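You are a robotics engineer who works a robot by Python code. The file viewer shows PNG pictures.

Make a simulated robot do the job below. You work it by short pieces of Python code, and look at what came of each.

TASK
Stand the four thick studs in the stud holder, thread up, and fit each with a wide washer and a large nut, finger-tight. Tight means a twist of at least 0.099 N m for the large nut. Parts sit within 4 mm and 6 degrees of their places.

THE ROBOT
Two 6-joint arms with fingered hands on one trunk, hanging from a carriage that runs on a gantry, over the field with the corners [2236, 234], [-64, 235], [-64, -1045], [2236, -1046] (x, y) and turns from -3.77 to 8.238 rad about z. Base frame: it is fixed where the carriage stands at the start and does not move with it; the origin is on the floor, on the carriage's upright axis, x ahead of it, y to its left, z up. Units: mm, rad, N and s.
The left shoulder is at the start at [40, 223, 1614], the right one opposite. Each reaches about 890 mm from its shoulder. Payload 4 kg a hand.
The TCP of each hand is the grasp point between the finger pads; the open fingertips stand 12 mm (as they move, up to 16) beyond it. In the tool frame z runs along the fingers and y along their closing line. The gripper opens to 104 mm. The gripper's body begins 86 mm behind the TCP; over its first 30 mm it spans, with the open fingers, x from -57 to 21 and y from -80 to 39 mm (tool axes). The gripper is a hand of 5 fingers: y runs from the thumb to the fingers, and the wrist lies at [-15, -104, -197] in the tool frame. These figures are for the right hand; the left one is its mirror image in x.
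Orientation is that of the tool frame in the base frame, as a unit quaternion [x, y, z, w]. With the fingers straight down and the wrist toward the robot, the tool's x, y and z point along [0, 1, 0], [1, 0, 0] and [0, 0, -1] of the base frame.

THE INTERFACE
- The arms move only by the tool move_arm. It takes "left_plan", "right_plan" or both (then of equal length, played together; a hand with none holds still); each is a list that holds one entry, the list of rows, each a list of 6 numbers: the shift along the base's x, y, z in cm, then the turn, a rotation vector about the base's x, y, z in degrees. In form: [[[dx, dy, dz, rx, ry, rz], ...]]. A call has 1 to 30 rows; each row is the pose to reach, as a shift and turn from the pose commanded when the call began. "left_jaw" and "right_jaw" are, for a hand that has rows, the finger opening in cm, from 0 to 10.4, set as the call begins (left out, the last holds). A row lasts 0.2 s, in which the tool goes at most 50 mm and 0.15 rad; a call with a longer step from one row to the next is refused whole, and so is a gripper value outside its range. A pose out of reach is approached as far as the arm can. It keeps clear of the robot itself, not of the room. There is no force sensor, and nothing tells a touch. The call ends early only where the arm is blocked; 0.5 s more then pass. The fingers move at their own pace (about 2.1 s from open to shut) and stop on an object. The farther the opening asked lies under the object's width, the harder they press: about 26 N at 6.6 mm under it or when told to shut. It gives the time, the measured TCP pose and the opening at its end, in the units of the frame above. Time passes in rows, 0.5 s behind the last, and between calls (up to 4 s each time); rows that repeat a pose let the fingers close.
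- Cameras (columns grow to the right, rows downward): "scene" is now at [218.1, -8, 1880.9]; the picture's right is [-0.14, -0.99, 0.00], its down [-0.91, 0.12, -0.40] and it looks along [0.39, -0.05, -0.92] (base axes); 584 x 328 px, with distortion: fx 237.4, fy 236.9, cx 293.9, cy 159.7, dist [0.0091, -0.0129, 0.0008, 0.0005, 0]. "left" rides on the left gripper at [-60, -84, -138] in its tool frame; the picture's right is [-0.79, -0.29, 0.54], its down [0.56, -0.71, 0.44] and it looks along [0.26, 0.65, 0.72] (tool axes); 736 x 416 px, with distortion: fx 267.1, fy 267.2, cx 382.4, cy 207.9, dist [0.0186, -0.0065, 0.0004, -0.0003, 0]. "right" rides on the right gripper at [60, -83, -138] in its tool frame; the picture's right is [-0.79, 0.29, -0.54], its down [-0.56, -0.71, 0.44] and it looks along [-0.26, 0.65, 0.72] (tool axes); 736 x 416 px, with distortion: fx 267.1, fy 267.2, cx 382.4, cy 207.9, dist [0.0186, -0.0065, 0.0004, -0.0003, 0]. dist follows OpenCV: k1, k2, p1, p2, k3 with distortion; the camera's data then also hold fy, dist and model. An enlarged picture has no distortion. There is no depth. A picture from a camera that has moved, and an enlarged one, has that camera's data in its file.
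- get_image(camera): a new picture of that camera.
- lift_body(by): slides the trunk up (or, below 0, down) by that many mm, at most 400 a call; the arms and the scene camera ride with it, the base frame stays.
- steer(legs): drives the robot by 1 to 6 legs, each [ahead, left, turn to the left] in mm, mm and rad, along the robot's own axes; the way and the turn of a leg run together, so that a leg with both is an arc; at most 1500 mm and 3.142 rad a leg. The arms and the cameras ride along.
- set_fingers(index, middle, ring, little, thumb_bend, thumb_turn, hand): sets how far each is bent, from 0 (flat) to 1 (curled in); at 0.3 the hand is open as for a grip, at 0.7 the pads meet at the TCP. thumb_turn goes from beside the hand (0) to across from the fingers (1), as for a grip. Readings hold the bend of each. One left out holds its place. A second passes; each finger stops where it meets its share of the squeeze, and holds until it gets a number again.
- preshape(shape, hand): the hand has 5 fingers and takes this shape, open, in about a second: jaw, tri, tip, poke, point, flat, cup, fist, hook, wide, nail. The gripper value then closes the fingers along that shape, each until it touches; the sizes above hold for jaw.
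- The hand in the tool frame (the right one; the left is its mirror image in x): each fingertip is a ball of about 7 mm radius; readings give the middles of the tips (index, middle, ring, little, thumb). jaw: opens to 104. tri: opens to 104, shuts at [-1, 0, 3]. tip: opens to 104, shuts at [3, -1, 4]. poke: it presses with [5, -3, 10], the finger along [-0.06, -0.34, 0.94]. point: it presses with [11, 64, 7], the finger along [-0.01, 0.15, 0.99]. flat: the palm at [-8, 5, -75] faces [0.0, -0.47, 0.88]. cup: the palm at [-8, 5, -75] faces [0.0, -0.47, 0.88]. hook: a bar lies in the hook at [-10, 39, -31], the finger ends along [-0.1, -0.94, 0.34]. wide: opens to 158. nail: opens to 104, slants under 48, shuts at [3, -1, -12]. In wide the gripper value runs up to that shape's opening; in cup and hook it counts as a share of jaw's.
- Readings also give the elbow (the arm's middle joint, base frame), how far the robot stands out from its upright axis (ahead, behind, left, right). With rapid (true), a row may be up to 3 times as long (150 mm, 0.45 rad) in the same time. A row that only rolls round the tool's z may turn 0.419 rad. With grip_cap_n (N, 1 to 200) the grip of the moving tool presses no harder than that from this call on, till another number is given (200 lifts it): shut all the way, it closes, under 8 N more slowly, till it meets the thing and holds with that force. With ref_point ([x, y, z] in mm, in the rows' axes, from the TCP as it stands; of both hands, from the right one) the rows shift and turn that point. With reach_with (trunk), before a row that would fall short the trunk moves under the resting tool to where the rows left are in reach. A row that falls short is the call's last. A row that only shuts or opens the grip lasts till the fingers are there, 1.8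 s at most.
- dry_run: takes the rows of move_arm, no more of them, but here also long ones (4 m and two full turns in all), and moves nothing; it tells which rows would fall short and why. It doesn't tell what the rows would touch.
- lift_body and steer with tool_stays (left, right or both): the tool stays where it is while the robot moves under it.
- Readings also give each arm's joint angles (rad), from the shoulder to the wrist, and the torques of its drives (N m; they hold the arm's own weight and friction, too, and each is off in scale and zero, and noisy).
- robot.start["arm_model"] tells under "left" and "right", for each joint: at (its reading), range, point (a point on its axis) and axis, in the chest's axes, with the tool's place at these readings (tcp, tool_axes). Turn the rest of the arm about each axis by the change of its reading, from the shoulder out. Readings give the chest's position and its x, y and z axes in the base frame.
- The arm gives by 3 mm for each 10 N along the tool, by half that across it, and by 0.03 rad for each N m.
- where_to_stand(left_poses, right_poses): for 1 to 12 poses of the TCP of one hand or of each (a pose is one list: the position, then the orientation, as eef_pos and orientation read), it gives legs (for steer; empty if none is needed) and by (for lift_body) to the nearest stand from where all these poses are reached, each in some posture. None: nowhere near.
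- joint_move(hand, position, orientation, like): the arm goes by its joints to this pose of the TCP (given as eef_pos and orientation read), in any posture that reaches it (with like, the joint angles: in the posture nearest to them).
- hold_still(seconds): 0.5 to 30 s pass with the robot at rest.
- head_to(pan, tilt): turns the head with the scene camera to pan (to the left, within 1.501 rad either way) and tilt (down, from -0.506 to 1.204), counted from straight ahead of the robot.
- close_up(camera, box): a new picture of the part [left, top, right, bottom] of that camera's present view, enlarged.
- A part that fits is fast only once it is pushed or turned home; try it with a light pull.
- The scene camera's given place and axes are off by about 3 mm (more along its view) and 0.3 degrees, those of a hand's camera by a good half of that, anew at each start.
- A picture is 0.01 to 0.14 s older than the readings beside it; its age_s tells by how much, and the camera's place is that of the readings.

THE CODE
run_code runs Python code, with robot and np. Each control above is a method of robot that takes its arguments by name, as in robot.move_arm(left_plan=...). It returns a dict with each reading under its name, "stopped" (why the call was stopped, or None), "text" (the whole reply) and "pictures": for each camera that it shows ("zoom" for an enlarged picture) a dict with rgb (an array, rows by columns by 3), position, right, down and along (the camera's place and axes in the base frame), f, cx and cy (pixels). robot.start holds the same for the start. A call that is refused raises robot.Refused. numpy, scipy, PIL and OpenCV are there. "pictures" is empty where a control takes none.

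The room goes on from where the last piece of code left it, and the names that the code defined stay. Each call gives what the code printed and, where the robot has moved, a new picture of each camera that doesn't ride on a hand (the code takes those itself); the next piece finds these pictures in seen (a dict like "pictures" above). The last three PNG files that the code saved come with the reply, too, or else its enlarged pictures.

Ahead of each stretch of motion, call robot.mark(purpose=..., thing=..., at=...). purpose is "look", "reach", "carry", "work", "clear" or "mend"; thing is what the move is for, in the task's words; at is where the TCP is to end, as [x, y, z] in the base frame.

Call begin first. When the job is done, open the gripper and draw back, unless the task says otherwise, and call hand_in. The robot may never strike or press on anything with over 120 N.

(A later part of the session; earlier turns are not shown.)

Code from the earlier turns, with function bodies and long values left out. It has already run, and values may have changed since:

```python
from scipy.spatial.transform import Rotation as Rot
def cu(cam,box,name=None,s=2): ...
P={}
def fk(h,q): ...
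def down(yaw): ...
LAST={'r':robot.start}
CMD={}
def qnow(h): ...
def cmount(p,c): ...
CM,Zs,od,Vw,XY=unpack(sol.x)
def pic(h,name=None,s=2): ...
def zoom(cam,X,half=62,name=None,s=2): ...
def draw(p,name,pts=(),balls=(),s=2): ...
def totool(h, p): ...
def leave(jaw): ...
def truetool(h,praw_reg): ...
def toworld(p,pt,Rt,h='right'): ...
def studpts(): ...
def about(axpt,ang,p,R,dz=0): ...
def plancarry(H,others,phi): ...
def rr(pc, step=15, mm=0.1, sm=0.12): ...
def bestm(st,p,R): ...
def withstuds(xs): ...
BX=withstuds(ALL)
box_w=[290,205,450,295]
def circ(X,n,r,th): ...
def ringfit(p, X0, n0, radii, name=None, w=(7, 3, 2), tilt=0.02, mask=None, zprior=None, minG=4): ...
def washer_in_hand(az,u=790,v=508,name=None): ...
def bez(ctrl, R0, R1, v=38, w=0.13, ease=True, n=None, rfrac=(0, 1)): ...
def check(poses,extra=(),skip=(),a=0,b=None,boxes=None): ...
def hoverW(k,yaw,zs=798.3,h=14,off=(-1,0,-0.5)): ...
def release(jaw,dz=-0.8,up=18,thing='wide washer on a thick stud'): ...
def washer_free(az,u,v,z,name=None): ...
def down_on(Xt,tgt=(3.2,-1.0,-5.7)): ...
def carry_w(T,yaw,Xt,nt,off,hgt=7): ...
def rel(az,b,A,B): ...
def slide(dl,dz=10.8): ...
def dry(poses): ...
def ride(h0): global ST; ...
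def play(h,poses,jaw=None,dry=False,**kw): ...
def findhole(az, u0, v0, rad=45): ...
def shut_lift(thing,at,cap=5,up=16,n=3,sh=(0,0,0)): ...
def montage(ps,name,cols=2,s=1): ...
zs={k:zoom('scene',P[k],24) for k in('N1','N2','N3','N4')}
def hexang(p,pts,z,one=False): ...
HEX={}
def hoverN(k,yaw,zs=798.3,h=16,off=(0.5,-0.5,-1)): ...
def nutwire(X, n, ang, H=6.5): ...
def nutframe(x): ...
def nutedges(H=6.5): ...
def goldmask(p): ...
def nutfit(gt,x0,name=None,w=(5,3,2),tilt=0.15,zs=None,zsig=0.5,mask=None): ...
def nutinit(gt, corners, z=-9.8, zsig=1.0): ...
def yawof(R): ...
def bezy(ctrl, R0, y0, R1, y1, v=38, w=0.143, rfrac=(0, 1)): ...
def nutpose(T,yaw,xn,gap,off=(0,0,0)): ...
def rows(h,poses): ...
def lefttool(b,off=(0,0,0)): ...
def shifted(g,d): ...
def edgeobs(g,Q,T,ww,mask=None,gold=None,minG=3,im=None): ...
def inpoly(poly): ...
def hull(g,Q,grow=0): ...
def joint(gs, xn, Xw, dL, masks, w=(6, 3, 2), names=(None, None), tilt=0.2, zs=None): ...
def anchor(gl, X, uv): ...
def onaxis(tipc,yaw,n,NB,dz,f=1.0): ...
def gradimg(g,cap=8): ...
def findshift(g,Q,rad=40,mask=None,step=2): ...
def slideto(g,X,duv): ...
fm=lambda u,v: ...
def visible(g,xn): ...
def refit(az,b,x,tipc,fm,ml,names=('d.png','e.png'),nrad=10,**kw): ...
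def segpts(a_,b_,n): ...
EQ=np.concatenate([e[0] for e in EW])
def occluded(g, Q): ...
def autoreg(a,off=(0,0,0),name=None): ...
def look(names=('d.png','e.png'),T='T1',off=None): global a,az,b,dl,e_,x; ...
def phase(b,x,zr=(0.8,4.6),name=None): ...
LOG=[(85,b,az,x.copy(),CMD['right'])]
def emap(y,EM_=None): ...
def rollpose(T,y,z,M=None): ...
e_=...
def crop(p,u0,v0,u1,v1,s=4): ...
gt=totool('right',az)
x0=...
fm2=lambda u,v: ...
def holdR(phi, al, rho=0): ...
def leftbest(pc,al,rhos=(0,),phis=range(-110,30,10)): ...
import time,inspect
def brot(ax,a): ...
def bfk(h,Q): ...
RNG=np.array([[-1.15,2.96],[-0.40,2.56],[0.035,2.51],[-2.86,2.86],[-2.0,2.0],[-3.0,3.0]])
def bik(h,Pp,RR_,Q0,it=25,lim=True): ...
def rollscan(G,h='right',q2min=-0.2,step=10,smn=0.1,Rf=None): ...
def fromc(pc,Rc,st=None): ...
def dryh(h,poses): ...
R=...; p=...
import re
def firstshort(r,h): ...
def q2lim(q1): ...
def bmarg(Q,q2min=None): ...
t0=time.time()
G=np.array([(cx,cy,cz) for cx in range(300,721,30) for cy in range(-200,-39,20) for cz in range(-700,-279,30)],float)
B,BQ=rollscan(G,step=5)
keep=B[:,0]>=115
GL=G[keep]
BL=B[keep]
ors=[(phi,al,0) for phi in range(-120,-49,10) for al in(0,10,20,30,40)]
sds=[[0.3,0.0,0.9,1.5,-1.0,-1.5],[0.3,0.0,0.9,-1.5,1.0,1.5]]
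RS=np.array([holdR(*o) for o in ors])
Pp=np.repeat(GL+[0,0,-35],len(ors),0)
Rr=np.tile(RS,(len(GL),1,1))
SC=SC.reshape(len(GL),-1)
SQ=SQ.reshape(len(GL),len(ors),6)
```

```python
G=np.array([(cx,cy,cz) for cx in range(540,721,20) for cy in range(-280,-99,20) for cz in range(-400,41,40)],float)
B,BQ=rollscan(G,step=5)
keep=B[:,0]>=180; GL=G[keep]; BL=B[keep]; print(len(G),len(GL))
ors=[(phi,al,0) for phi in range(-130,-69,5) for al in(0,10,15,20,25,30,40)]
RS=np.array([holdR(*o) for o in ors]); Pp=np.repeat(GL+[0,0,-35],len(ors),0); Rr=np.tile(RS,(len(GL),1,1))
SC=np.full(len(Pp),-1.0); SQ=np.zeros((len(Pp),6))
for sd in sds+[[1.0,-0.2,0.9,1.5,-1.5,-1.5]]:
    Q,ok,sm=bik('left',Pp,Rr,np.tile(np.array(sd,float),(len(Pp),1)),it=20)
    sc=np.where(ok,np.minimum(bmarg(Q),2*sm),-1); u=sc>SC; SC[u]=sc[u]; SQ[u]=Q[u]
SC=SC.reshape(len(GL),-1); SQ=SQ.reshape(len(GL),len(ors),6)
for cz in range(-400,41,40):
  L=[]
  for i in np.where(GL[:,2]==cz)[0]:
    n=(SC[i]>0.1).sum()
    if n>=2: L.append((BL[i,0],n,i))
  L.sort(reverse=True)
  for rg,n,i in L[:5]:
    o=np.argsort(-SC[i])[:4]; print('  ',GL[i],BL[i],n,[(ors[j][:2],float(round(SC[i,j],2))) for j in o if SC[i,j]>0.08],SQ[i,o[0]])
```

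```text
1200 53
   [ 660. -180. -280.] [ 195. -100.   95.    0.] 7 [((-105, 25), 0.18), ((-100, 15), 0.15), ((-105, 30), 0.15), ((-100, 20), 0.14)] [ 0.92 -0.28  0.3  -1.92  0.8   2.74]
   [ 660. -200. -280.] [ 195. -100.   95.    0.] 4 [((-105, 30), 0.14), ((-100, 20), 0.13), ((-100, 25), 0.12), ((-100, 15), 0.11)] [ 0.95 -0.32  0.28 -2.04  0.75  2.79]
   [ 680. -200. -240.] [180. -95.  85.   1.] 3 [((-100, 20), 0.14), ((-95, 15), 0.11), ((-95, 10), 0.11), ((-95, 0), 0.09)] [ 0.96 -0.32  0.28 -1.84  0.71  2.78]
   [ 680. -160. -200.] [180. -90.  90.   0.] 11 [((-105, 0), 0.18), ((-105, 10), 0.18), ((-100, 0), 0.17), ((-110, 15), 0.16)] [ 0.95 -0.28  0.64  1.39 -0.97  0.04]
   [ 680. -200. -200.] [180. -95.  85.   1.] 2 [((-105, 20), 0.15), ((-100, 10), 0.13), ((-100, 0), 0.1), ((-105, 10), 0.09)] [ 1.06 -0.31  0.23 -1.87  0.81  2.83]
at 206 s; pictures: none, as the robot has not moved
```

```python
def probe(h,pcs,Rc,via=()):
    ps=[fromc(*v) for v in via]+[fromc(pc,Rc) for pc in pcs]
    r=dryh(h,ps); n,t=firstshort(r,h); return (None if n is None else (n-len(via)-1,pcs[max(0,n-len(via)-1)])),t
Rl=holdR(-90,0)
for cx in(0,60,120):
  for cz in(-420,-480,-540,-600,-660):
    pcs=[(cx,cy,cz) for cy in range(260,-21,-20)]
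    print(cx,cz,probe('left',pcs,Rl,via=[((280,200,cz),Rl)]))
```

```text
0 -420 ((0, (0, 260, -420)), '(row 2: joint 4 at its end (1 is at the shoulder); short by 167.0 mm and 0.0 rad; the last')
0 -480 (None, '')
0 -540 (None, '')
0 -600 ((0, (0, 260, -600)), '(row 2: the arm is stretched; short by 37.0 mm and 0.0 rad; another posture of the arm rea')
0 -660 ((-1, (0, 260, -660)), '(row 1: the arm is stretched; short by 64.0 mm and 0.279 rad; the last pose is in reach wi')
60 -420 ((0, (60, 260, -420)), '(row 2: joint 4 at its end (1 is at the shoulder); short by 115.0 mm and 0.0 rad; another ')
60 -480 (None, '')
60 -540 (None, '')
60 -600 (None, '')
60 -660 ((-1, (60, 260, -660)), '(row 1: the arm is stretched; short by 64.0 mm and 0.279 rad; the last pose is in reach wi')
120 -420 ((0, (120, 260, -420)), '(row 2: joint 4 at its end (1 is at the shoulder); short by 70.0 mm and 0.0 rad; another p')
120 -480 (None, '')
120 -540 (None, '')
120 -600 (None, '')
120 -660 ((-1, (120, 260, -660)), '(row 1: the arm is stretched; short by 64.0 mm and 0.279 rad; the last pose is in reach wi')
at 206 s; pictures: scene
```

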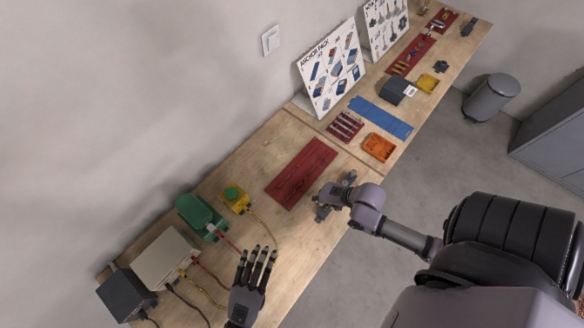

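```python
for cx in(0,80,140,200):
  for al,cz0 in((-30,-480),(-60,-460)):
    Rl=holdR(-90,al); pcs=[(cx,0,cz) for cz in range(cz0,-199,15)]
    print(cx,al,probe('left',pcs,Rl,via=[((280,100,-420),holdR(-90,0)),((200,60,cz0),Rl)]))
# reach the underside with the hand pointing back at the body
for cz in(-420,-380,-340,-300,-260):
    Rl=holdR(-130,0); pcs=[(cx,0,cz) for cx in range(260,-21,-15)]
    print(cz,probe('left',pcs,Rl,via=[((280,50,cz),holdR(-110,0))]))
```

```text
0 -30 ((11, (0, 0, -315)), '(row 14: joint 1 at its end (1 is at the shoulder); short by 11.0 mm and 0.0 rad; no clear')
0 -60 ((0, (0, 0, -460)), '(row 3: joint 5 at its end (1 is at the shoulder); short by 95.0 mm and 0.0 rad; no clear ')
80 -30 ((15, (80, 0, -255)), '(row 18: joint 1 at its end (1 is at the shoulder); short by 8.0 mm and 0.0 rad; the last ')
80 -60 ((0, (80, 0, -460)), '(row 3: joint 5 at its end (1 is at the shoulder); short by 20.0 mm and 0.0 rad; no clear ')
140 -30 ((18, (140, 0, -210)), "(row 21: the arm would meet the robot's body; short by 4.0 mm and 0.0 rad; another posture")
140 -60 ((5, (140, 0, -385)), "(row 8: the arm would meet the robot's body; short by 4.0 mm and 0.0 rad; no clear posture")
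200 -30 ((16, (200, 0, -240)), "(row 19: the arm would meet the robot's body; short by 9.0 mm and 0.0 rad; the last pose i")
200 -60 ((6, (200, 0, -370)), "(row 9: the arm would meet the robot's body; short by 6.0 mm and 0.0 rad; no clear posture")
-420 (None, '')
-380 (None, '')
-340 (None, '')
-300 ((15, (35, 0, -300)), '(row 17: joint 3 at its end (1 is at the shoulder); short by 8.0 mm and 0.0 rad; another p')
-260 ((8, (140, 0, -260)), '(row 10: joint 3 at its end (1 is at the shoulder); short by 16.0 mm and 0.0 rad; another ')
at 206 s; pictures: scene
```

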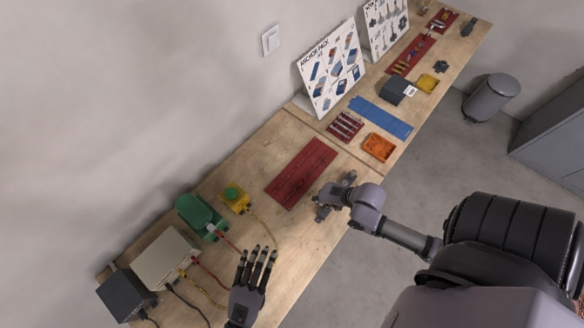

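```python
G=np.array([(cx,cy,cz) for cx in range(620,701,10) for cy in range(-220,-119,10) for cz in range(-380,-179,20)],float)
def rollq(G,ys,h='right'):
    N=len(G); i0=int(np.argmin(np.abs(np.array(ys))))
    Q0,ok,sm=bik(h,G,np.tile(down(ys[i0]),(N,1,1)),np.tile(np.array([0.6,0.0,1.0,0,-1.0,0]),(N,1)))
    QQ=np.zeros((N,len(ys),6)); OK=np.zeros((N,len(ys)),bool); SM=np.zeros((N,len(ys)))
    for rg in(range(i0,len(ys)),range(i0,-1,-1)):
        Q=Q0
        for k in rg:
            Q,o,s=bik(h,G,np.tile(down(ys[k]),(N,1,1)),Q,it=12); QQ[:,k]=Q; OK[:,k]=o; SM[:,k]=s
    return QQ,OK,SM
ys=list(range(-130,131,10)); QQ,OK,SM=rollq(G,ys)
MG=bmarg(QQ.reshape(-1,6)).reshape(len(G),-1); S_=np.where(OK,np.minimum(MG,SM),-1)
W=np.array([S_[:,k:k+19].min(1) for k in range(len(ys)-18)]).T; k0=W.argmax(1); sr=W.max(1)
ors=[(phi,al,0) for phi in range(-115,-79,5) for al in(5,10,15,20,25,30)]
RS=np.array([holdR(*o) for o in ors]); Pp=np.repeat(G+[0,0,-40],len(ors),0); Rr=np.tile(RS,(len(G),1,1)); res={}
for nm,sd in(('A',[0.9,-0.2,0.7,1.5,-1.0,0.0]),('B',[0.9,-0.2,0.4,-1.9,0.8,2.7])):
    Q,ok,sm=bik('left',Pp,Rr,np.tile(np.array(sd,float),(len(Pp),1)),it=25)
    ok&=(Q[:,4]<0)==(nm=='A')
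    sc=np.where(ok,np.minimum(bmarg(Q),1.5*sm),-1).reshape(len(G),-1); Q=Q.reshape(len(G),-1,6)
    tot=np.minimum(sr,sc.max(1)); print(nm)
    for i in np.argsort(-tot)[:10]:
        j=sc[i].argmax(); qq=QQ[i,k0[i]:k0[i]+19]
        print(G[i],'R',round(sr[i],3),ys[k0[i]],'step',np.abs(np.diff(qq,axis=0)).max(0)/np.radians(10),'L',ors[j][:2],round(sc[i,j],3),Q[i,j])
```

```text
A
[ 670. -180. -240.] R 0.118 -90 step [0.59 0.25 1.2  0.84 0.36 1.24] L (-105, 10) 0.128 [ 0.94 -0.32  0.61  1.21 -0.92 -0.  ]
[ 670. -180. -260.] R 0.116 -90 step [0.62 0.25 1.25 0.84 0.36 1.24] L (-100, 5) 0.115 [ 0.88 -0.32  0.6   1.33 -0.83 -0.08]
[ 680. -170. -200.] R 0.102 -90 step [0.72 0.25 1.51 0.84 0.33 1.33] L (-105, 5) 0.155 [ 0.95 -0.31  0.67  1.26 -0.96  0.08]
[ 670. -170. -240.] R 0.101 -90 step [0.58 0.25 1.17 0.84 0.36 1.25] L (-105, 10) 0.147 [ 0.91 -0.31  0.66  1.19 -0.95  0.03]
[ 670. -190. -240.] R 0.118 -90 step [0.6  0.25 1.23 0.85 0.35 1.22] L (-100, 5) 0.099 [ 0.85 -0.35  0.71  1.23 -0.84  0.03]
[ 680. -170. -220.] R 0.099 -90 step [0.74 0.25 1.54 0.84 0.33 1.33] L (-105, 10) 0.146 [ 0.96 -0.31  0.64  1.19 -0.95  0.05]
[ 660. -190. -300.] R 0.101 -100 step [0.69 0.25 1.3  0.85 0.39 1.32] L (-95, 5) 0.099 [ 0.81 -0.34  0.58  1.39 -0.73 -0.19]
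[ 670. -170. -260.] R 0.098 -90 step [0.6  0.25 1.22 0.84 0.37 1.26] L (-100, 5) 0.143 [ 0.85 -0.31  0.66  1.31 -0.86 -0.04]
[ 670. -200. -240.] R 0.117 -90 step [0.62 0.25 1.27 0.85 0.35 1.2 ] L (-100, 5) 0.098 [ 0.87 -0.36  0.65  1.25 -0.81  0.  ]
[ 670. -190. -300.] R 0.102 -90 step [0.75 0.25 1.5  0.85 0.37 1.26] L (-95, 10) 0.097 [ 0.84 -0.35  0.57  1.26 -0.7  -0.13]
B
[ 670. -190. -260.] R 0.135 -90 step [0.63 0.25 1.28 0.84 0.36 1.22] L (-100, 20) 0.149 [ 0.89 -0.31  0.34 -1.84  0.73  2.76]
[ 670. -200. -260.] R 0.128 -90 step [0.65 0.25 1.32 0.85 0.35 1.21] L (-100, 25) 0.136 [ 0.9  -0.32  0.38 -2.    0.71  2.86]
[ 660. -200. -280.] R 0.126 -90 step [0.55 0.26 1.1  0.85 0.38 1.17] L (-100, 20) 0.128 [ 0.88 -0.33  0.28 -1.78  0.7   2.67]
[ 670. -190. -280.] R 0.122 -90 step [0.68 0.25 1.37 0.84 0.37 1.23] L (-100, 25) 0.131 [ 0.91 -0.31  0.3  -1.91  0.69  2.75]
[ 660. -200. -300.] R 0.12 -100 step [0.65 0.26 1.23 0.85 0.38 1.29] L (-100, 30) 0.131 [ 0.87 -0.33  0.35 -2.06  0.66  2.81]
[ 670. -210. -260.] R 0.121 -100 step [0.7  0.25 1.35 0.85 0.35 1.34] L (-100, 25) 0.12 [ 0.93 -0.34  0.31 -1.97  0.68  2.82]
[ 670. -180. -240.] R 0.118 -90 step [0.59 0.25 1.2  0.84 0.36 1.24] L (-100, 15) 0.158 [ 0.86 -0.3   0.41 -1.79  0.78  2.8 ]
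[ 670. -190. -240.] R 0.118 -90 step [0.6  0.25 1.23 0.85 0.35 1.22] L (-100, 15) 0.147 [ 0.88 -0.31  0.36 -1.77  0.76  2.77]
[ 660. -210. -280.] R 0.131 -90 step [0.56 0.26 1.13 0.86 0.38 1.16] L (-100, 25) 0.117 [ 0.88 -0.34  0.33 -1.95  0.67  2.78]
[ 670. -200. -240.] R 0.117 -90 step [0.62 0.25 1.27 0.85 0.35 1.2 ] L (-100, 20) 0.135 [ 0.89 -0.32  0.41 -1.92  0.74  2.86]
at 206 s; pictures: none, as the robot has not moved
```

```python
pc=np.array([670,-180,-240.]); i=np.where((G==pc).all(1))[0][0]
for k,y in enumerate(ys):
    if -110<=y<=110 and y%20==10 or y==0: print(y,QQ[i,k],round(SM[i,k],2),OK[i,k])
Rl=holdR(-102,8)
for dz in(-45,-35,-28):
    pl=pc+[0,0,dz]
    L=[fromc(pl-150*Rl[:,2]+[0,0,60],Rl),fromc(pl-80*Rl[:,2],Rl),fromc(pl,Rl)]; Rr_=[fromc(pc+[0,0,60],down(0)),fromc(pc+[0,0,30],down(0)),fromc(pc,down(0))]
    for y in list(range(20,101,20))+list(range(80,-101,-20)): Rr_.append(fromc(pc,down(y))); L.append(L[-1])
    r=robot.dry_run(left_plan=[rows('left',L)],right_plan=[rows('right',Rr_)]); print(dz,r['text'][:600])
```

```text
-110 [ 1.22 -0.3   0.54 -0.64 -2.    2.06] 0.0 False
-90 [ 1.16 -0.32  0.57 -0.78 -1.87  1.69] 0.19 True
-70 [ 0.99 -0.34  0.89 -0.85 -1.76  1.27] 0.31 True
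-50 [ 0.89 -0.34  1.12 -0.78 -1.65  0.89] 0.38 True
-30 [ 0.83 -0.31  1.29 -0.61 -1.58  0.52] 0.44 True
-10 [ 0.8  -0.26  1.4  -0.36 -1.57  0.18] 0.47 True
0 [ 0.8  -0.22  1.43 -0.22 -1.59  0.03] 0.48 True
10 [ 0.81 -0.18  1.44 -0.07 -1.62 -0.11] 0.48 True
30 [ 0.85 -0.09  1.41  0.22 -1.68 -0.38] 0.45 True
50 [ 0.92 -0.02  1.3   0.47 -1.75 -0.66] 0.38 True
70 [ 1.04  0.02  1.09  0.64 -1.83 -0.97] 0.29 True
90 [ 1.21  0.02  0.73  0.69 -1.88 -1.35] 0.15 True
110 [ 1.31 -0.    0.54  0.64 -2.   -1.7 ] 0.0 False
-45 left hand would fall short: row 1, 2, 3, 4, 5, 6, 7, 8, 9, 10, 11, 12, 13, 14, 15, 16, 17, 18 (row 1: the arm would meet the robot's body; short by 325.0 mm and 1.047 rad; another posture of the arm reaches the last pose; with reach_with the robot looks for a place from which the rows are in reach)
left fingertips at the last pose, as now bent (base frame): [[385.0, 517.0, 1205.0], [384.0, 519.0, 1184.0], [377.0, 520.0, 1164.0], [356.0, 520.0, 1143.0], [361.0, 403.0, 1195.0]]
right fingertips at the last pose, as now bent (base frame): [[390.0, 467.0, 1253.0], [366.0, 453.0, 1289.0], [361.0, 4
-35 left hand would fall short: row 1, 2, 3, 4, 5, 6, 7, 8, 9, 10, 11, 12, 13, 14, 15, 16, 17, 18 (row 1: the arm would meet the robot's body; short by 345.0 mm and 1.1 rad; another posture of the arm reaches the last pose; with reach_with the robot looks for a place from which the rows are in reach)
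left fingertips at the last pose, as now bent (base frame): [[385.0, 517.0, 1215.0], [384.0, 519.0, 1194.0], [377.0, 520.0, 1174.0], [356.0, 520.0, 1153.0], [361.0, 403.0, 1205.0]]
right fingertips at the last pose, as now bent (base frame): [[390.0, 467.0, 1253.0], [366.0, 453.0, 1289.0], [361.0, 438
-28 left hand would fall short: row 1, 2, 3, 4, 5, 6, 7, 8, 9, 10, 11, 12, 13, 14, 15, 16, 17, 18 (row 1: the arm would meet the robot's body; short by 356.0 mm and 1.134 rad; another posture of the arm reaches the last pose; with reach_with the robot looks for a place from which the rows are in reach)
left fingertips at the last pose, as now bent (base frame): [[385.0, 517.0, 1222.0], [384.0, 519.0, 1201.0], [377.0, 520.0, 1181.0], [356.0, 520.0, 1160.0], [361.0, 403.0, 1212.0]]
right fingertips at the last pose, as now bent (base frame): [[390.0, 467.0, 1253.0], [366.0, 453.0, 1289.0], [361.0, 4
at 206 s; pictures: scene
```

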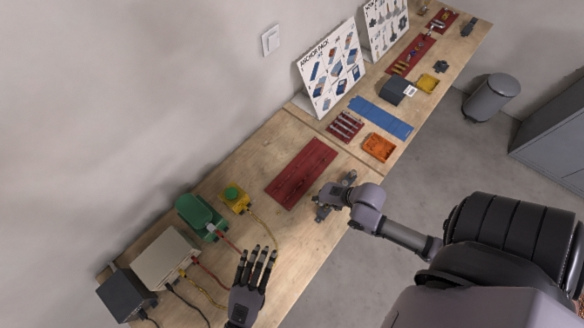

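```python
def solve(h,pc,Rc,seed):
    Q,o,s=bik(h,np.array(pc,float)[None],Rc[None],np.array(seed,float)[None],it=40,lim=False); return Q[0],bool(o[0]),float(s[0])
qL0=qnow('left')
for phi,al,dz in((-102,8,-45),(-102,8,-30),(-105,10,-35),(-100,5,-35)):
    Rl=holdR(phi,al); pl=pc+[0,0,dz]
    qa,o,s=solve('left',pl-60*Rl[:,2],Rl,[0.9,-0.2,0.7,1.5,-1.0,0.0]); qb,o2,s2=solve('left',pl,Rl,qa); print(qa,o,round(s,2),qb,o2,round(s2,2))
    L=[]
    for f in np.linspace(0.15,1,7):
        q=qL0+(qa-qL0)*f; q[1]+=0.2*np.sin(np.pi*f); L.append(fromc(*fk('left',q)[:2]))
    L.append(fromc(pl,Rl)); Rr_=[fromc(pc+[0,-100,60],down(0))]*6+[fromc(pc+[0,0,30],down(0)),fromc(pc,down(0))]
    for y in list(range(20,81,20))+[90]+list(range(70,-91,-20)): Rr_.append(fromc(pc,down(y))); L.append(L[-1])
    r=robot.dry_run(left_plan=[rows('left',L)],right_plan=[rows('right',Rr_)]); print(dz,[l[:330] for l in r['text'].split('\n') if 'fingertips' not in l])
```

```text
[ 0.84 -0.25  0.8   1.21 -0.98  0.1 ] True 0.15 [ 0.87 -0.33  0.69  1.2  -0.88  0.03] True 0.11
-45 ['every row is in reach']
[ 0.83 -0.25  0.87  1.17 -1.    0.16] True 0.18 [ 0.84 -0.35  0.78  1.13 -0.9   0.11] True 0.15
-30 ['every row is in reach']
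[ 0.92 -0.24  0.73  1.21 -1.02  0.08] True 0.13 [ 0.92 -0.33  0.65  1.18 -0.93  0.03] True 0.1
-35 ['every row is in reach']
[ 0.79 -0.25  0.89  1.22 -0.96  0.14] True 0.17 [ 0.82 -0.35  0.79  1.19 -0.86  0.09] True 0.14
-35 ['every row is in reach']
at 206 s; pictures: scene
```

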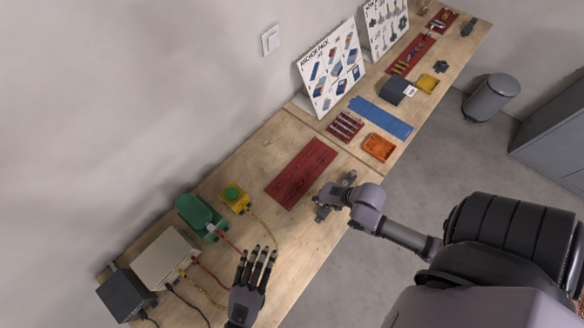

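```python
import linecache
a=pic('right','a.png'); b=zoom('left',P['T1']+[0,0,3],40,'b.png'); l=pic('left','c.png')
```

```text
at 206 s; pictures: a.png, b.png, c.png
```

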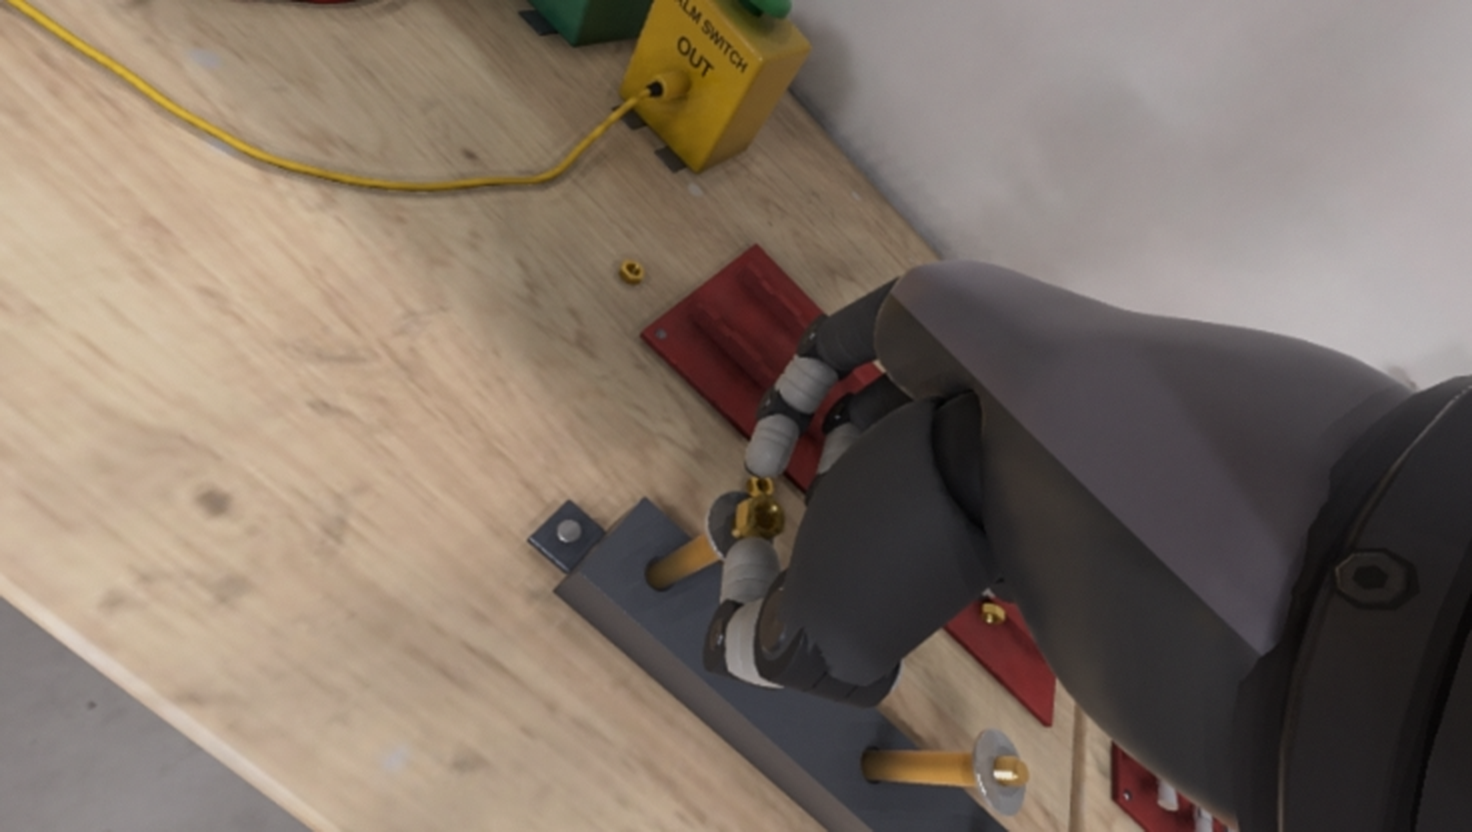

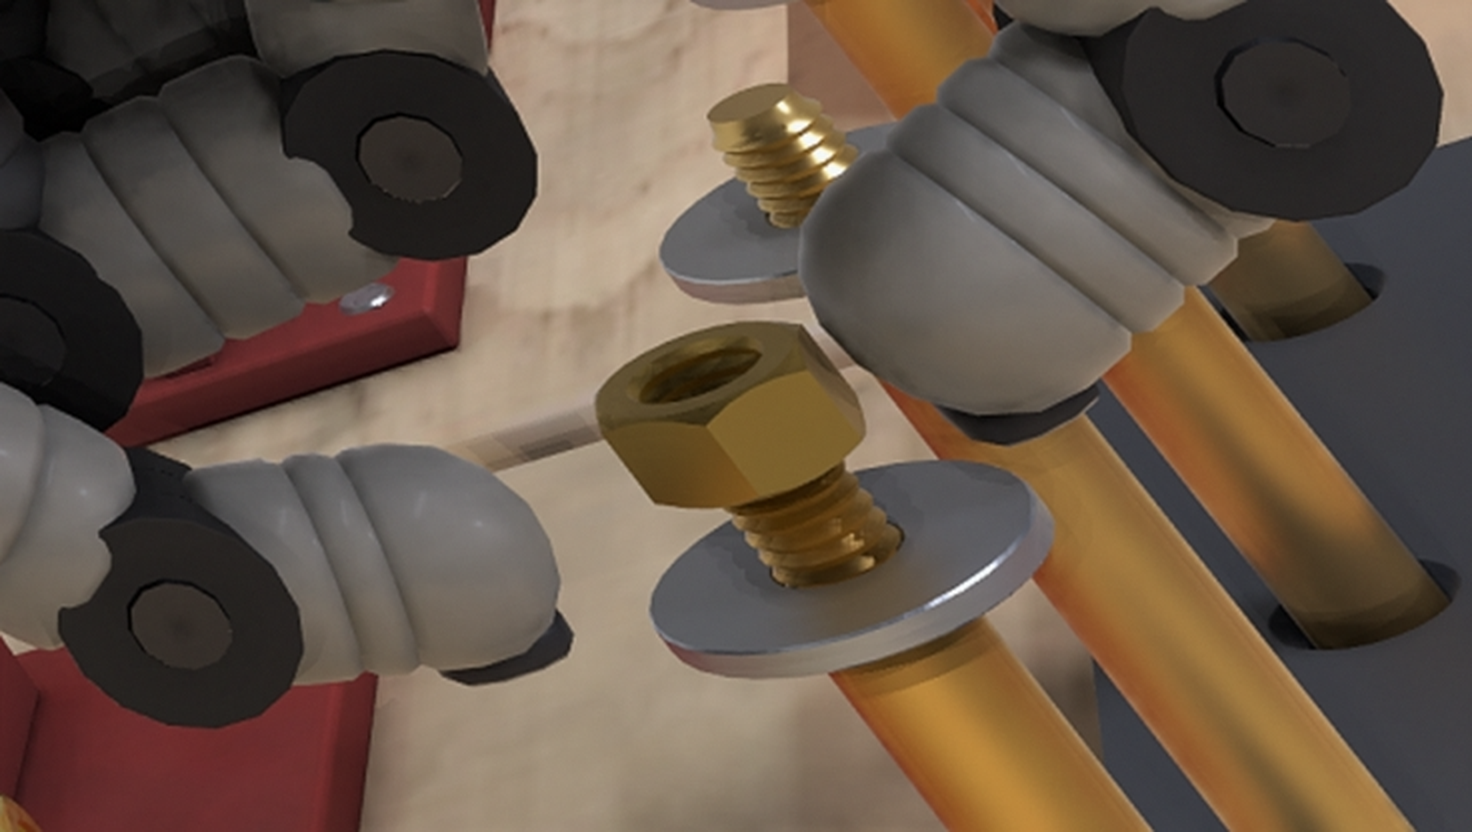

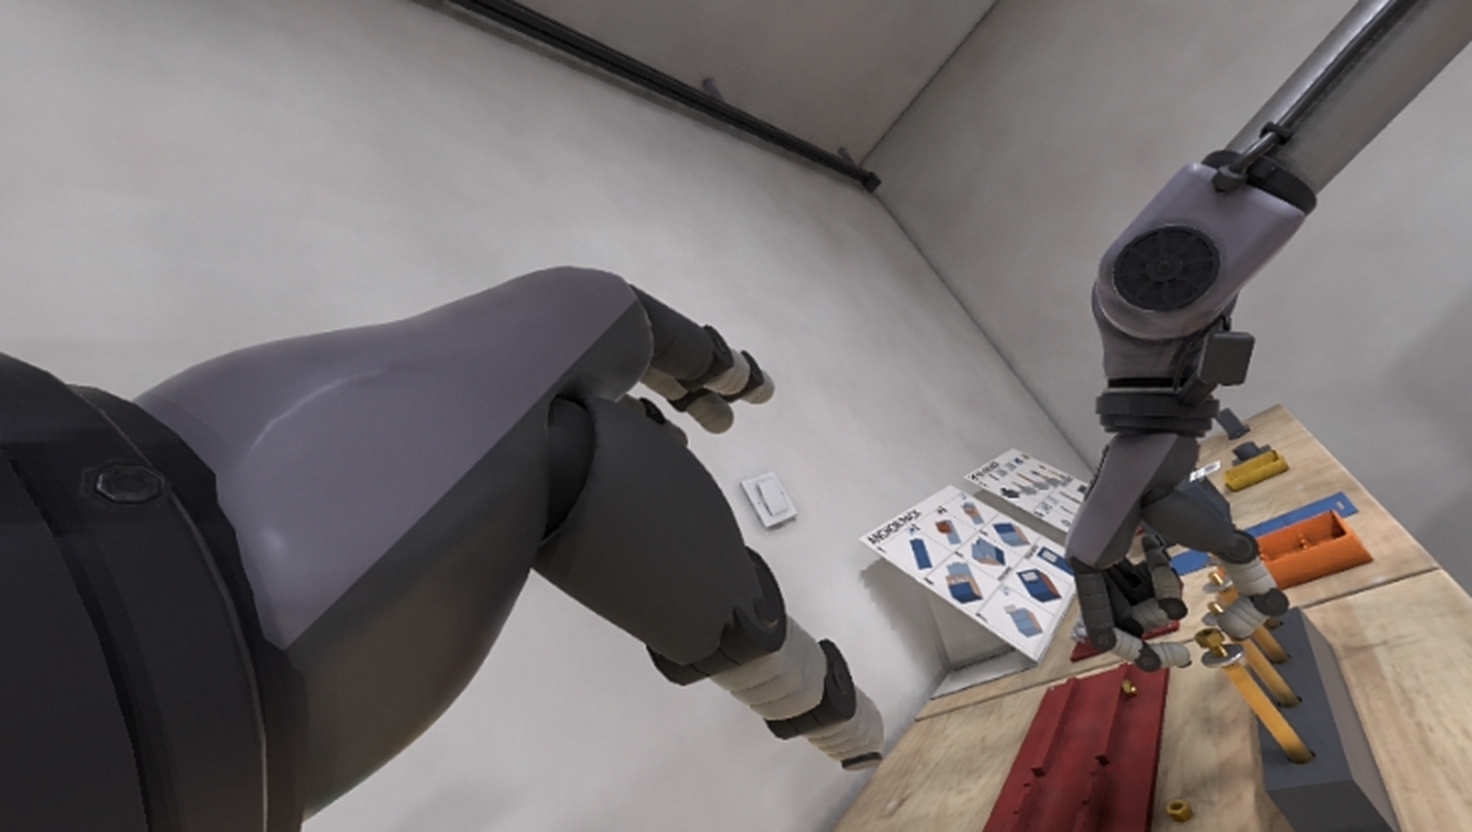

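```python
for k,T in(('nut522','T1'),): BX[k]=((P[T]+[-12,-12,-10]).tolist(),(P[T]+[12,12,6.5]).tolist())
for T in('T2','T3','T4'): BX['w'+T]=((P[T]+[-12,-12,-10]).tolist(),(P[T]+[12,12,-8]).tolist())
BX['plate']=([437,163,790],[788,303,803.5])
print(P['N1'],HEX)
pf,Rf=hoverN('N1',129,off=(2,0,-1.5)); p0,R0=CMD['right']
p1=p0+[0,0,20]
poses=[(p0+[0,0,8],R0),(p1,R0)]+bez([p1,p1+[-5,15,22],pf+[25,-35,125],pf+[0,0,60],pf],R0,Rf,v=45)
t=check(poses,a=2,b=-1); tx=dry(poses+[(pf-[0,0,18],Rf)]); print(tx[:200])
if 'short' not in tx:
    robot.mark(purpose='reach',thing='large nut',at=(pf-[0,0,16]).round().tolist())
    r=play('right',poses,jaw=24); print(r['right_fingertips'],r['right_gripper_width']); az=cmount(cu('right',box_w,'a.png'),CM['r']); b=zoom('left',P['T1']+[30,0,0],50,'b.png')
```

```text
[406.67 192.31 804.41] {'N1': np.float64(23.984354757491428), 'N2': np.float64(45.008357245530156), 'N3': np.float64(41.18720245340307)}
9 rows; margin,smin,step (0.28, np.float64(0.372), np.float64(0.19)) clear (21.7, 'nut522', (np.float64(0.0), np.float64(-13.0), np.float64(-13.0)))
every row is in reach
right fingertips at the last pose, as now bent (base frame): [[392.0, 205.0, 805.0], [419.0, 200.0, 840.0], [433.0, 207.0, 848.0], [447.0, 215.0, 855.0], [420.0, 181.0, 806.0]]
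t=208.5 right p=[409.1 195.5 809.1] w=22.8 q=[-0.07  0.03  1.41  0.54 -0.87 -0.9 ] err=[ 2.81 -0.05 -3.7 ] rot=[-0.26  0.39  0.15]
[[7.4, 18.3, -11.1], [-10.2, -4.1, -46.6], [-26.6, -7.1, -54.7], [-42.3, -10.0, -62.5], [0.2, -19.5, -13.3]] 22.8
at 208 s; pictures: scene, a.png, b.png
```

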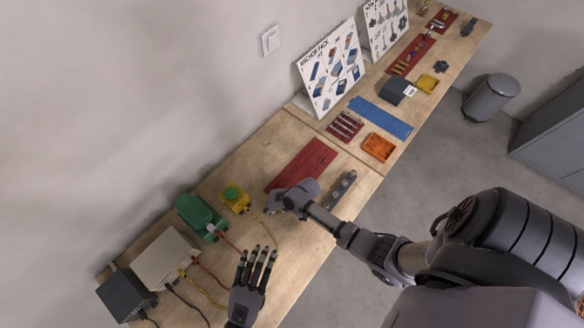

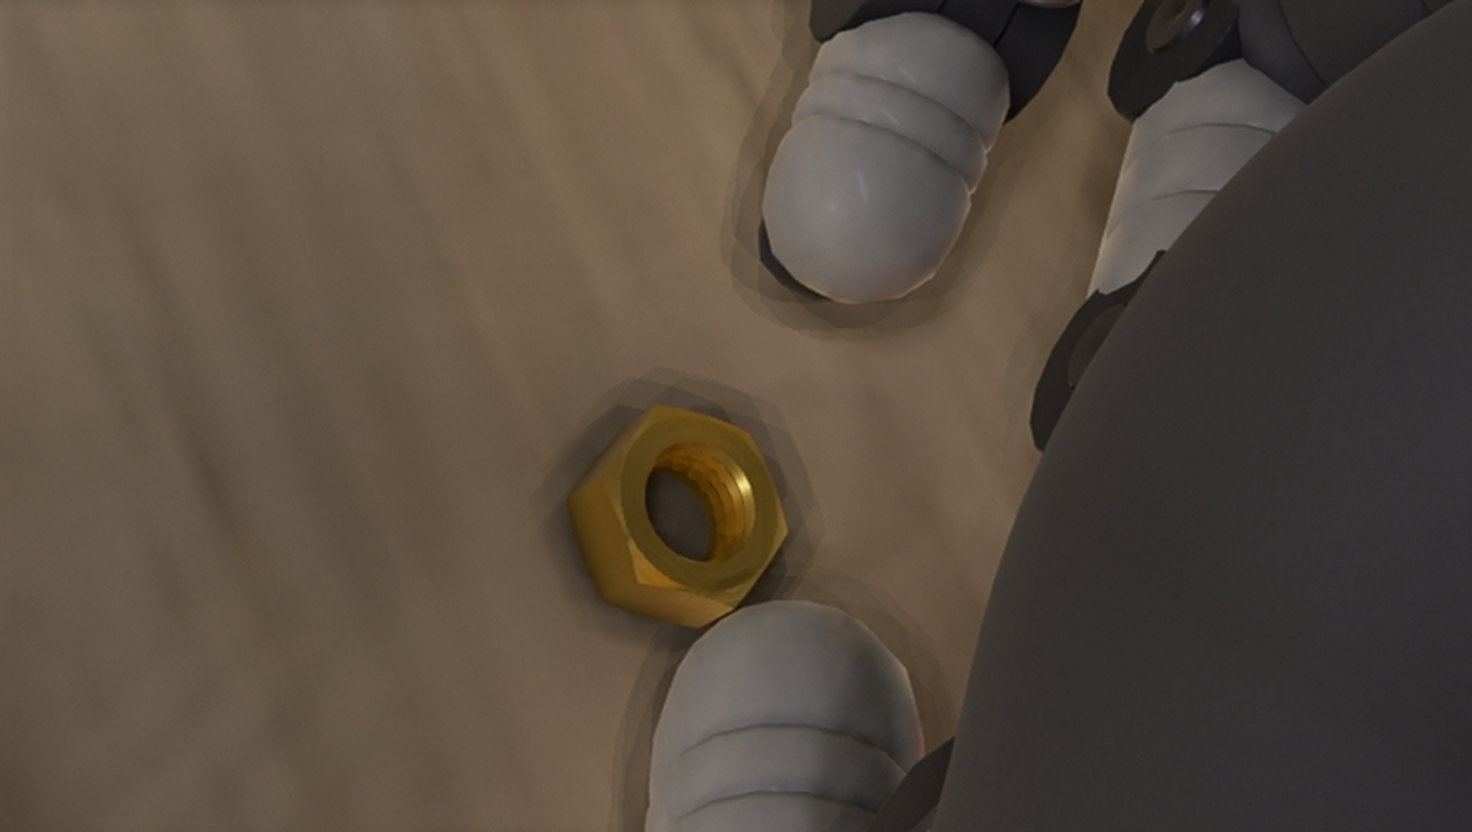

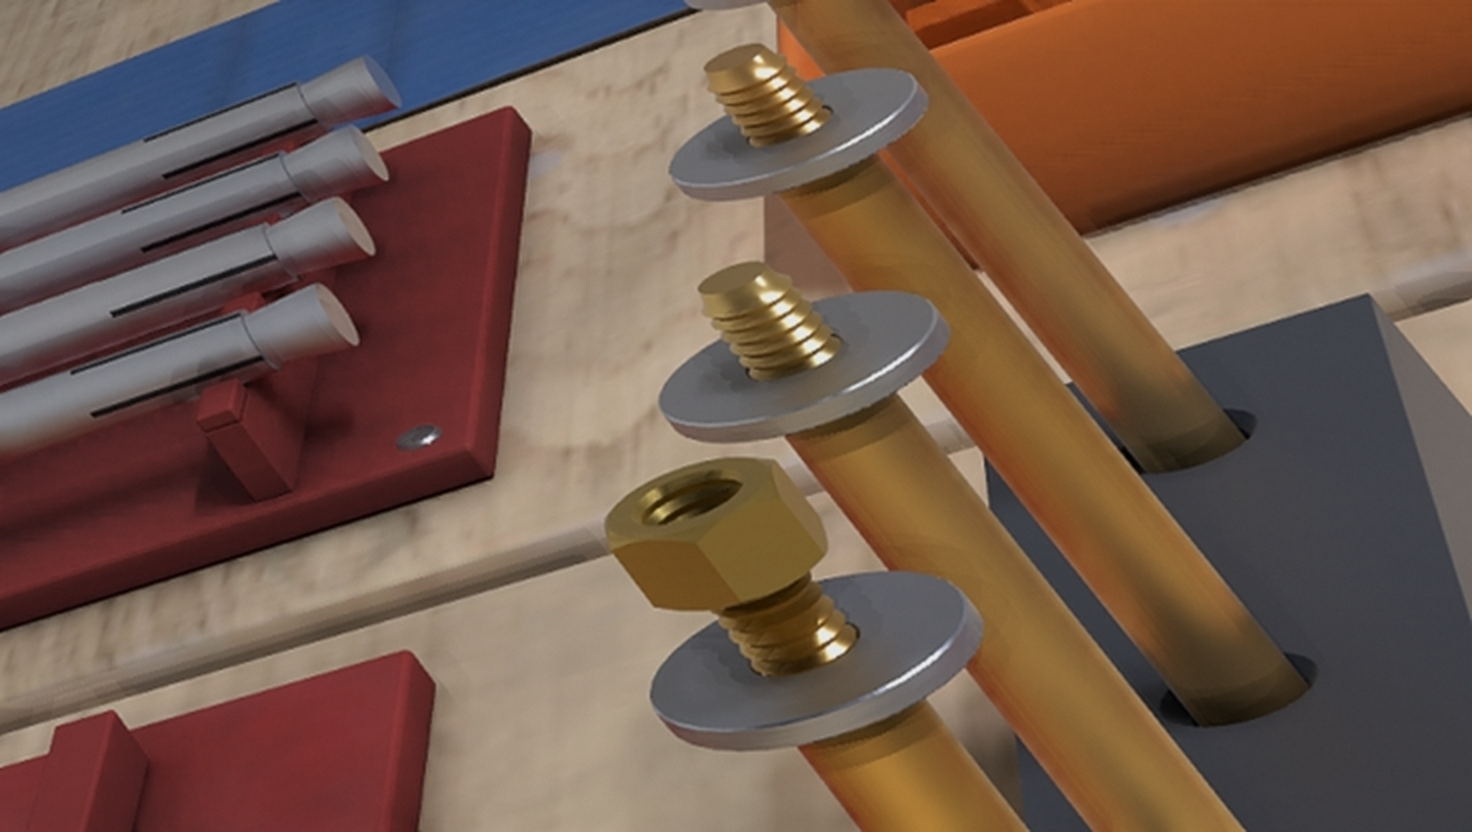

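```python
a=pic('right'); e_,gr=autoreg(a,(2.5,0,-2.5),'d.png'); zt=CMD['right'][0][2]+e_[2]-804.8; print('nut top tool z',zt)
gt=totool('right',az)
x0=nutinit(gt,{(0,1):(622,512),(0,0):(570,500),(1,1):(660,408),(2,1):(748,432),(3,1):(786,532),(5,1):(635,577),(5,0):(608,602)},z=zt,zsig=0.5)
fm0=lambda u,v:np.hypot((u-785)/140,(v-735)/138)<1.04
xh=nutfit(gt,x0,'e.png',zs=zt,mask=fm0,tilt=0.02)
p,R=CMD['right']; print('world',p+e_+R@xh[:3])
```

```text
Traceback (most recent call last):
  File "code203", line 1, in <module>
    a=pic('right'); e_,gr=autoreg(a,(2.5,0,-2.5),'d.png'); zt=CMD['right'][0][2]+e_[2]-804.8; print('nut top tool z',zt)
                          ~~~~~~~^^^^^^^^^^^^^^^^^^^^^^^^
  File "code174", line 23, in autoreg
    s=least_squares(f,c_,loss='cauchy',f_scale=0.5,x_scale=sc); c_=s.x
ValueError: `x_scale` must be 'jac' or array_like with positive numbers.
at 208 s; pictures: none, as the robot has not moved
```

```python
sc=np.array([1,1,1,0.003,0.003,0.003])
a=pic('right'); e_,gr=autoreg(a,(2.5,0,-2.5),'d.png'); zt=CMD['right'][0][2]+e_[2]-804.8; print('nut top tool z',zt)
gt=totool('right',az)
x0=nutinit(gt,{(0,1):(622,512),(0,0):(570,500),(1,1):(660,408),(2,1):(748,432),(3,1):(786,532),(5,1):(635,577),(5,0):(608,602)},z=zt,zsig=0.5)
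fm0=lambda u,v:np.hypot((u-785)/140,(v-735)/138)<1.04
xh=nutfit(gt,x0,'e.png',zs=zt,mask=fm0,tilt=0.02)
p,R=CMD['right']; print('world',p+e_+R@xh[:3])
```

```text
true-cmd [ 2.49 -1.54 -5.1 ] rot [-0.02  0.01 -0.01] n 7 res 0.01
nut top tool z 2.8964605375094834
Traceback (most recent call last):
  File "code204", line 4, in <module>
    x0=nutinit(gt,{(0,1):(622,512),(0,0):(570,500),(1,1):(660,408),(2,1):(748,432),(3,1):(786,532),(5,1):(635,577),(5,0):(608,602)},z=zt,zsig=0.5)
  File "code162", line 51, in nutinit
    s=least_squares(f,np.array([3,-1,z,0,0,-0.28])); print('init',s.x[:3],np.degrees(s.x[3:]),s.fun.round(1)); return s.x
  File "code162", line 49, in f
    o+=list(proj(gt,Q)[0]-s2(*uv))
                          ~~^^^^^
TypeError: 'float' object is not callable
at 208 s; pictures: d.png
```

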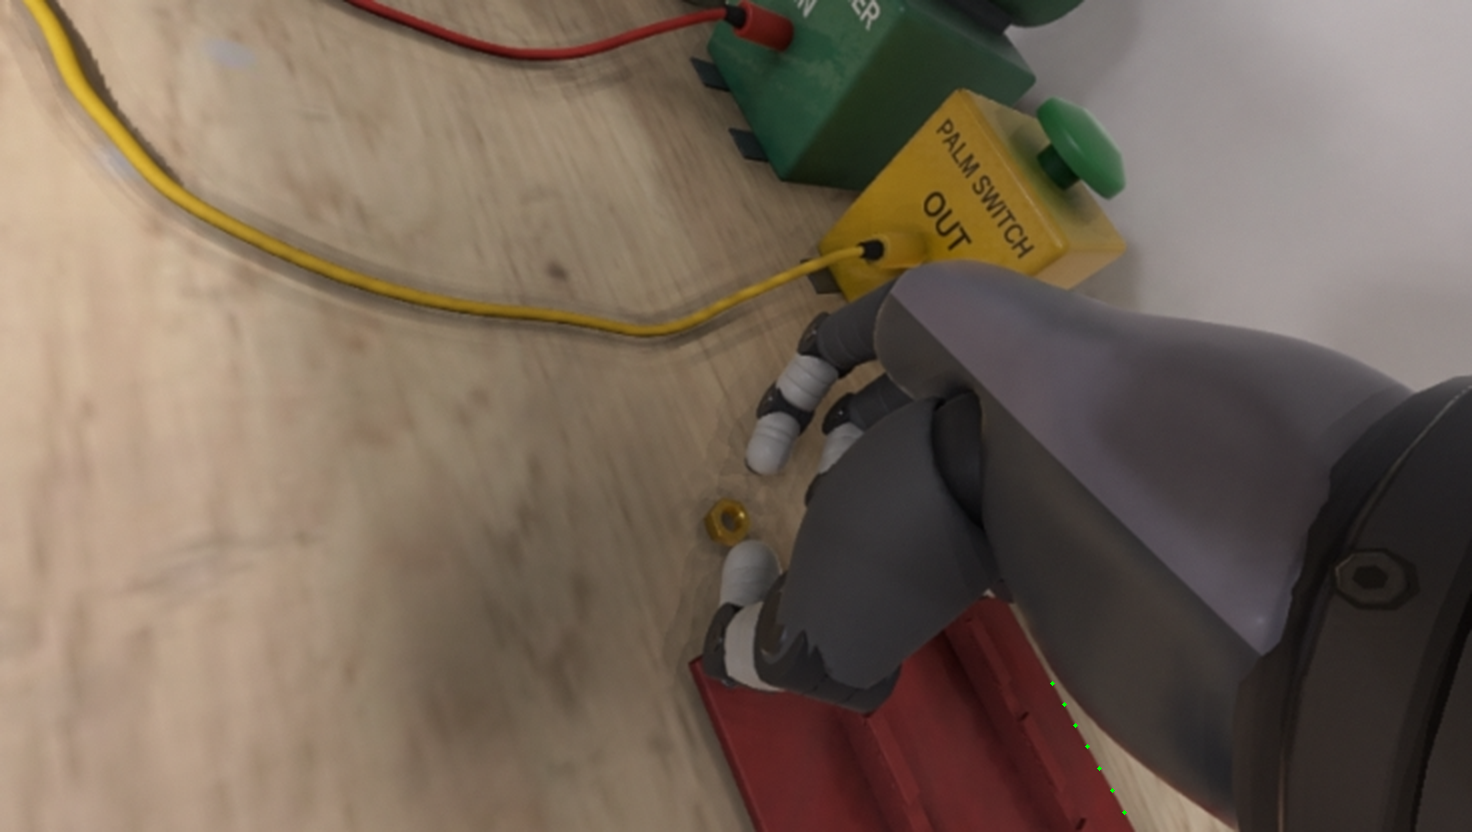

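```python
import types,dis
mine=set('t0 G B nm m o GL ors sds RS Pp Rr SC SQ sd Q ok sm sc u idx L i n rg ps r q s q1 q3 qs t keep BL post Rl probe cx cz pcs al cz0 ys QQ OK SM MG S_ W k0 sr res tot j qq pc k y dz pl Rr_ solve qL0 phi qa qb o2 s2 f a b l T p1 am h v'.split())
def gl_(co):
    out={x.argval for x in dis.get_instructions(co) if x.opname=='LOAD_GLOBAL'}
    for c in co.co_consts:
        if isinstance(c,types.CodeType): out|=gl_(c)
    return out
use={}
for nm_,fn in list(globals().items()):
    if isinstance(fn,types.FunctionType) and fn.__code__.co_filename.startswith('code'):
        for g_ in gl_(fn.__code__)&mine: use.setdefault(g_,[]).append(nm_)
print(use)
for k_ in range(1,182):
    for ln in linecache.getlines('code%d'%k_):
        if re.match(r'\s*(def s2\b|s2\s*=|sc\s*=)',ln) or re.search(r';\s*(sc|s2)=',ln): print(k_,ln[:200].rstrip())
```

```text
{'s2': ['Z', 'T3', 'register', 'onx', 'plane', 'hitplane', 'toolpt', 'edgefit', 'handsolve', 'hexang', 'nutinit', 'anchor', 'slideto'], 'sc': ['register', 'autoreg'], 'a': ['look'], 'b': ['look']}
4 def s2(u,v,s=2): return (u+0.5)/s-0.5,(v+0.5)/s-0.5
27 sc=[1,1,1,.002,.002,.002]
at 208 s; pictures: none, as the robot has not moved
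```

```python
def s2(u,v,s=2): return (u+0.5)/s-0.5,(v+0.5)/s-0.5
sc=[1,1,1,.002,.002,.002]
zt=4.6
gt=totool('right',az)
x0=nutinit(gt,{(0,1):(622,512),(0,0):(570,500),(1,1):(660,408),(2,1):(748,432),(3,1):(786,532),(5,1):(635,577),(5,0):(608,602)},z=zt,zsig=0.5)
fm0=lambda u,v:np.hypot((u-785)/140,(v-735)/138)<1.04
xh=nutfit(gt,x0,'e.png',zs=zt,mask=fm0,tilt=0.02)
p,R=CMD['right']
# depth from the known world place of the nut (xy) along the camera ray
for z_ in(3,4,5,6,7):
    d_=xh[:3]-gt['position']; X_=gt['position']+d_*(z_-gt['position'][2])/d_[2]; print(z_,X_,'implied true-cmd',np.r_[P['N1'][:2],804.8]-R@X_-p)
g=toworld(a,p+np.array([2.5,0,-3.2]),R); draw(g,'d.png',pts=[P['pNR'],P['pNL'],P['rivN']]+list(EQ[230+90:230+90+0])+[P['pNR']+(P['pNL']-P['pNR'])*s_ for s_ in np.linspace(0,1,15)]+[P['pNR']+(P['pFR']-P['pNR'])*s_ for s_ in np.linspace(0,0.3,15)])
```

```text
init [4.07 2.11 5.83] [ -9.6   -7.21 -21.87] [-5.9 -9.8 -0.   0.2  2.3  0.7  1.1 -1.  -0.8 -1.2  5.5 10.1 -1.6  0.5  2.5 -1.1 -0.8]
nut [5.32 1.49 4.19] tilt deg [ 0.78 -0.19] corner -16.5 n 232 res 0.16
3 [5.78 0.78 3.  ] implied true-cmd [ 5.36 -0.21 -5.  ]
4 [5.4  1.38 4.  ] implied true-cmd [ 5.44 -0.92 -4.  ]
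5 [5.01 1.97 5.  ] implied true-cmd [ 5.52 -1.62 -3.  ]
6 [4.63 2.57 6.  ] implied true-cmd [ 5.6  -2.32 -2.  ]
7 [4.25 3.16 7.  ] implied true-cmd [ 5.67 -3.03 -1.  ]
at 208 s; pictures: e.png, d.png
```

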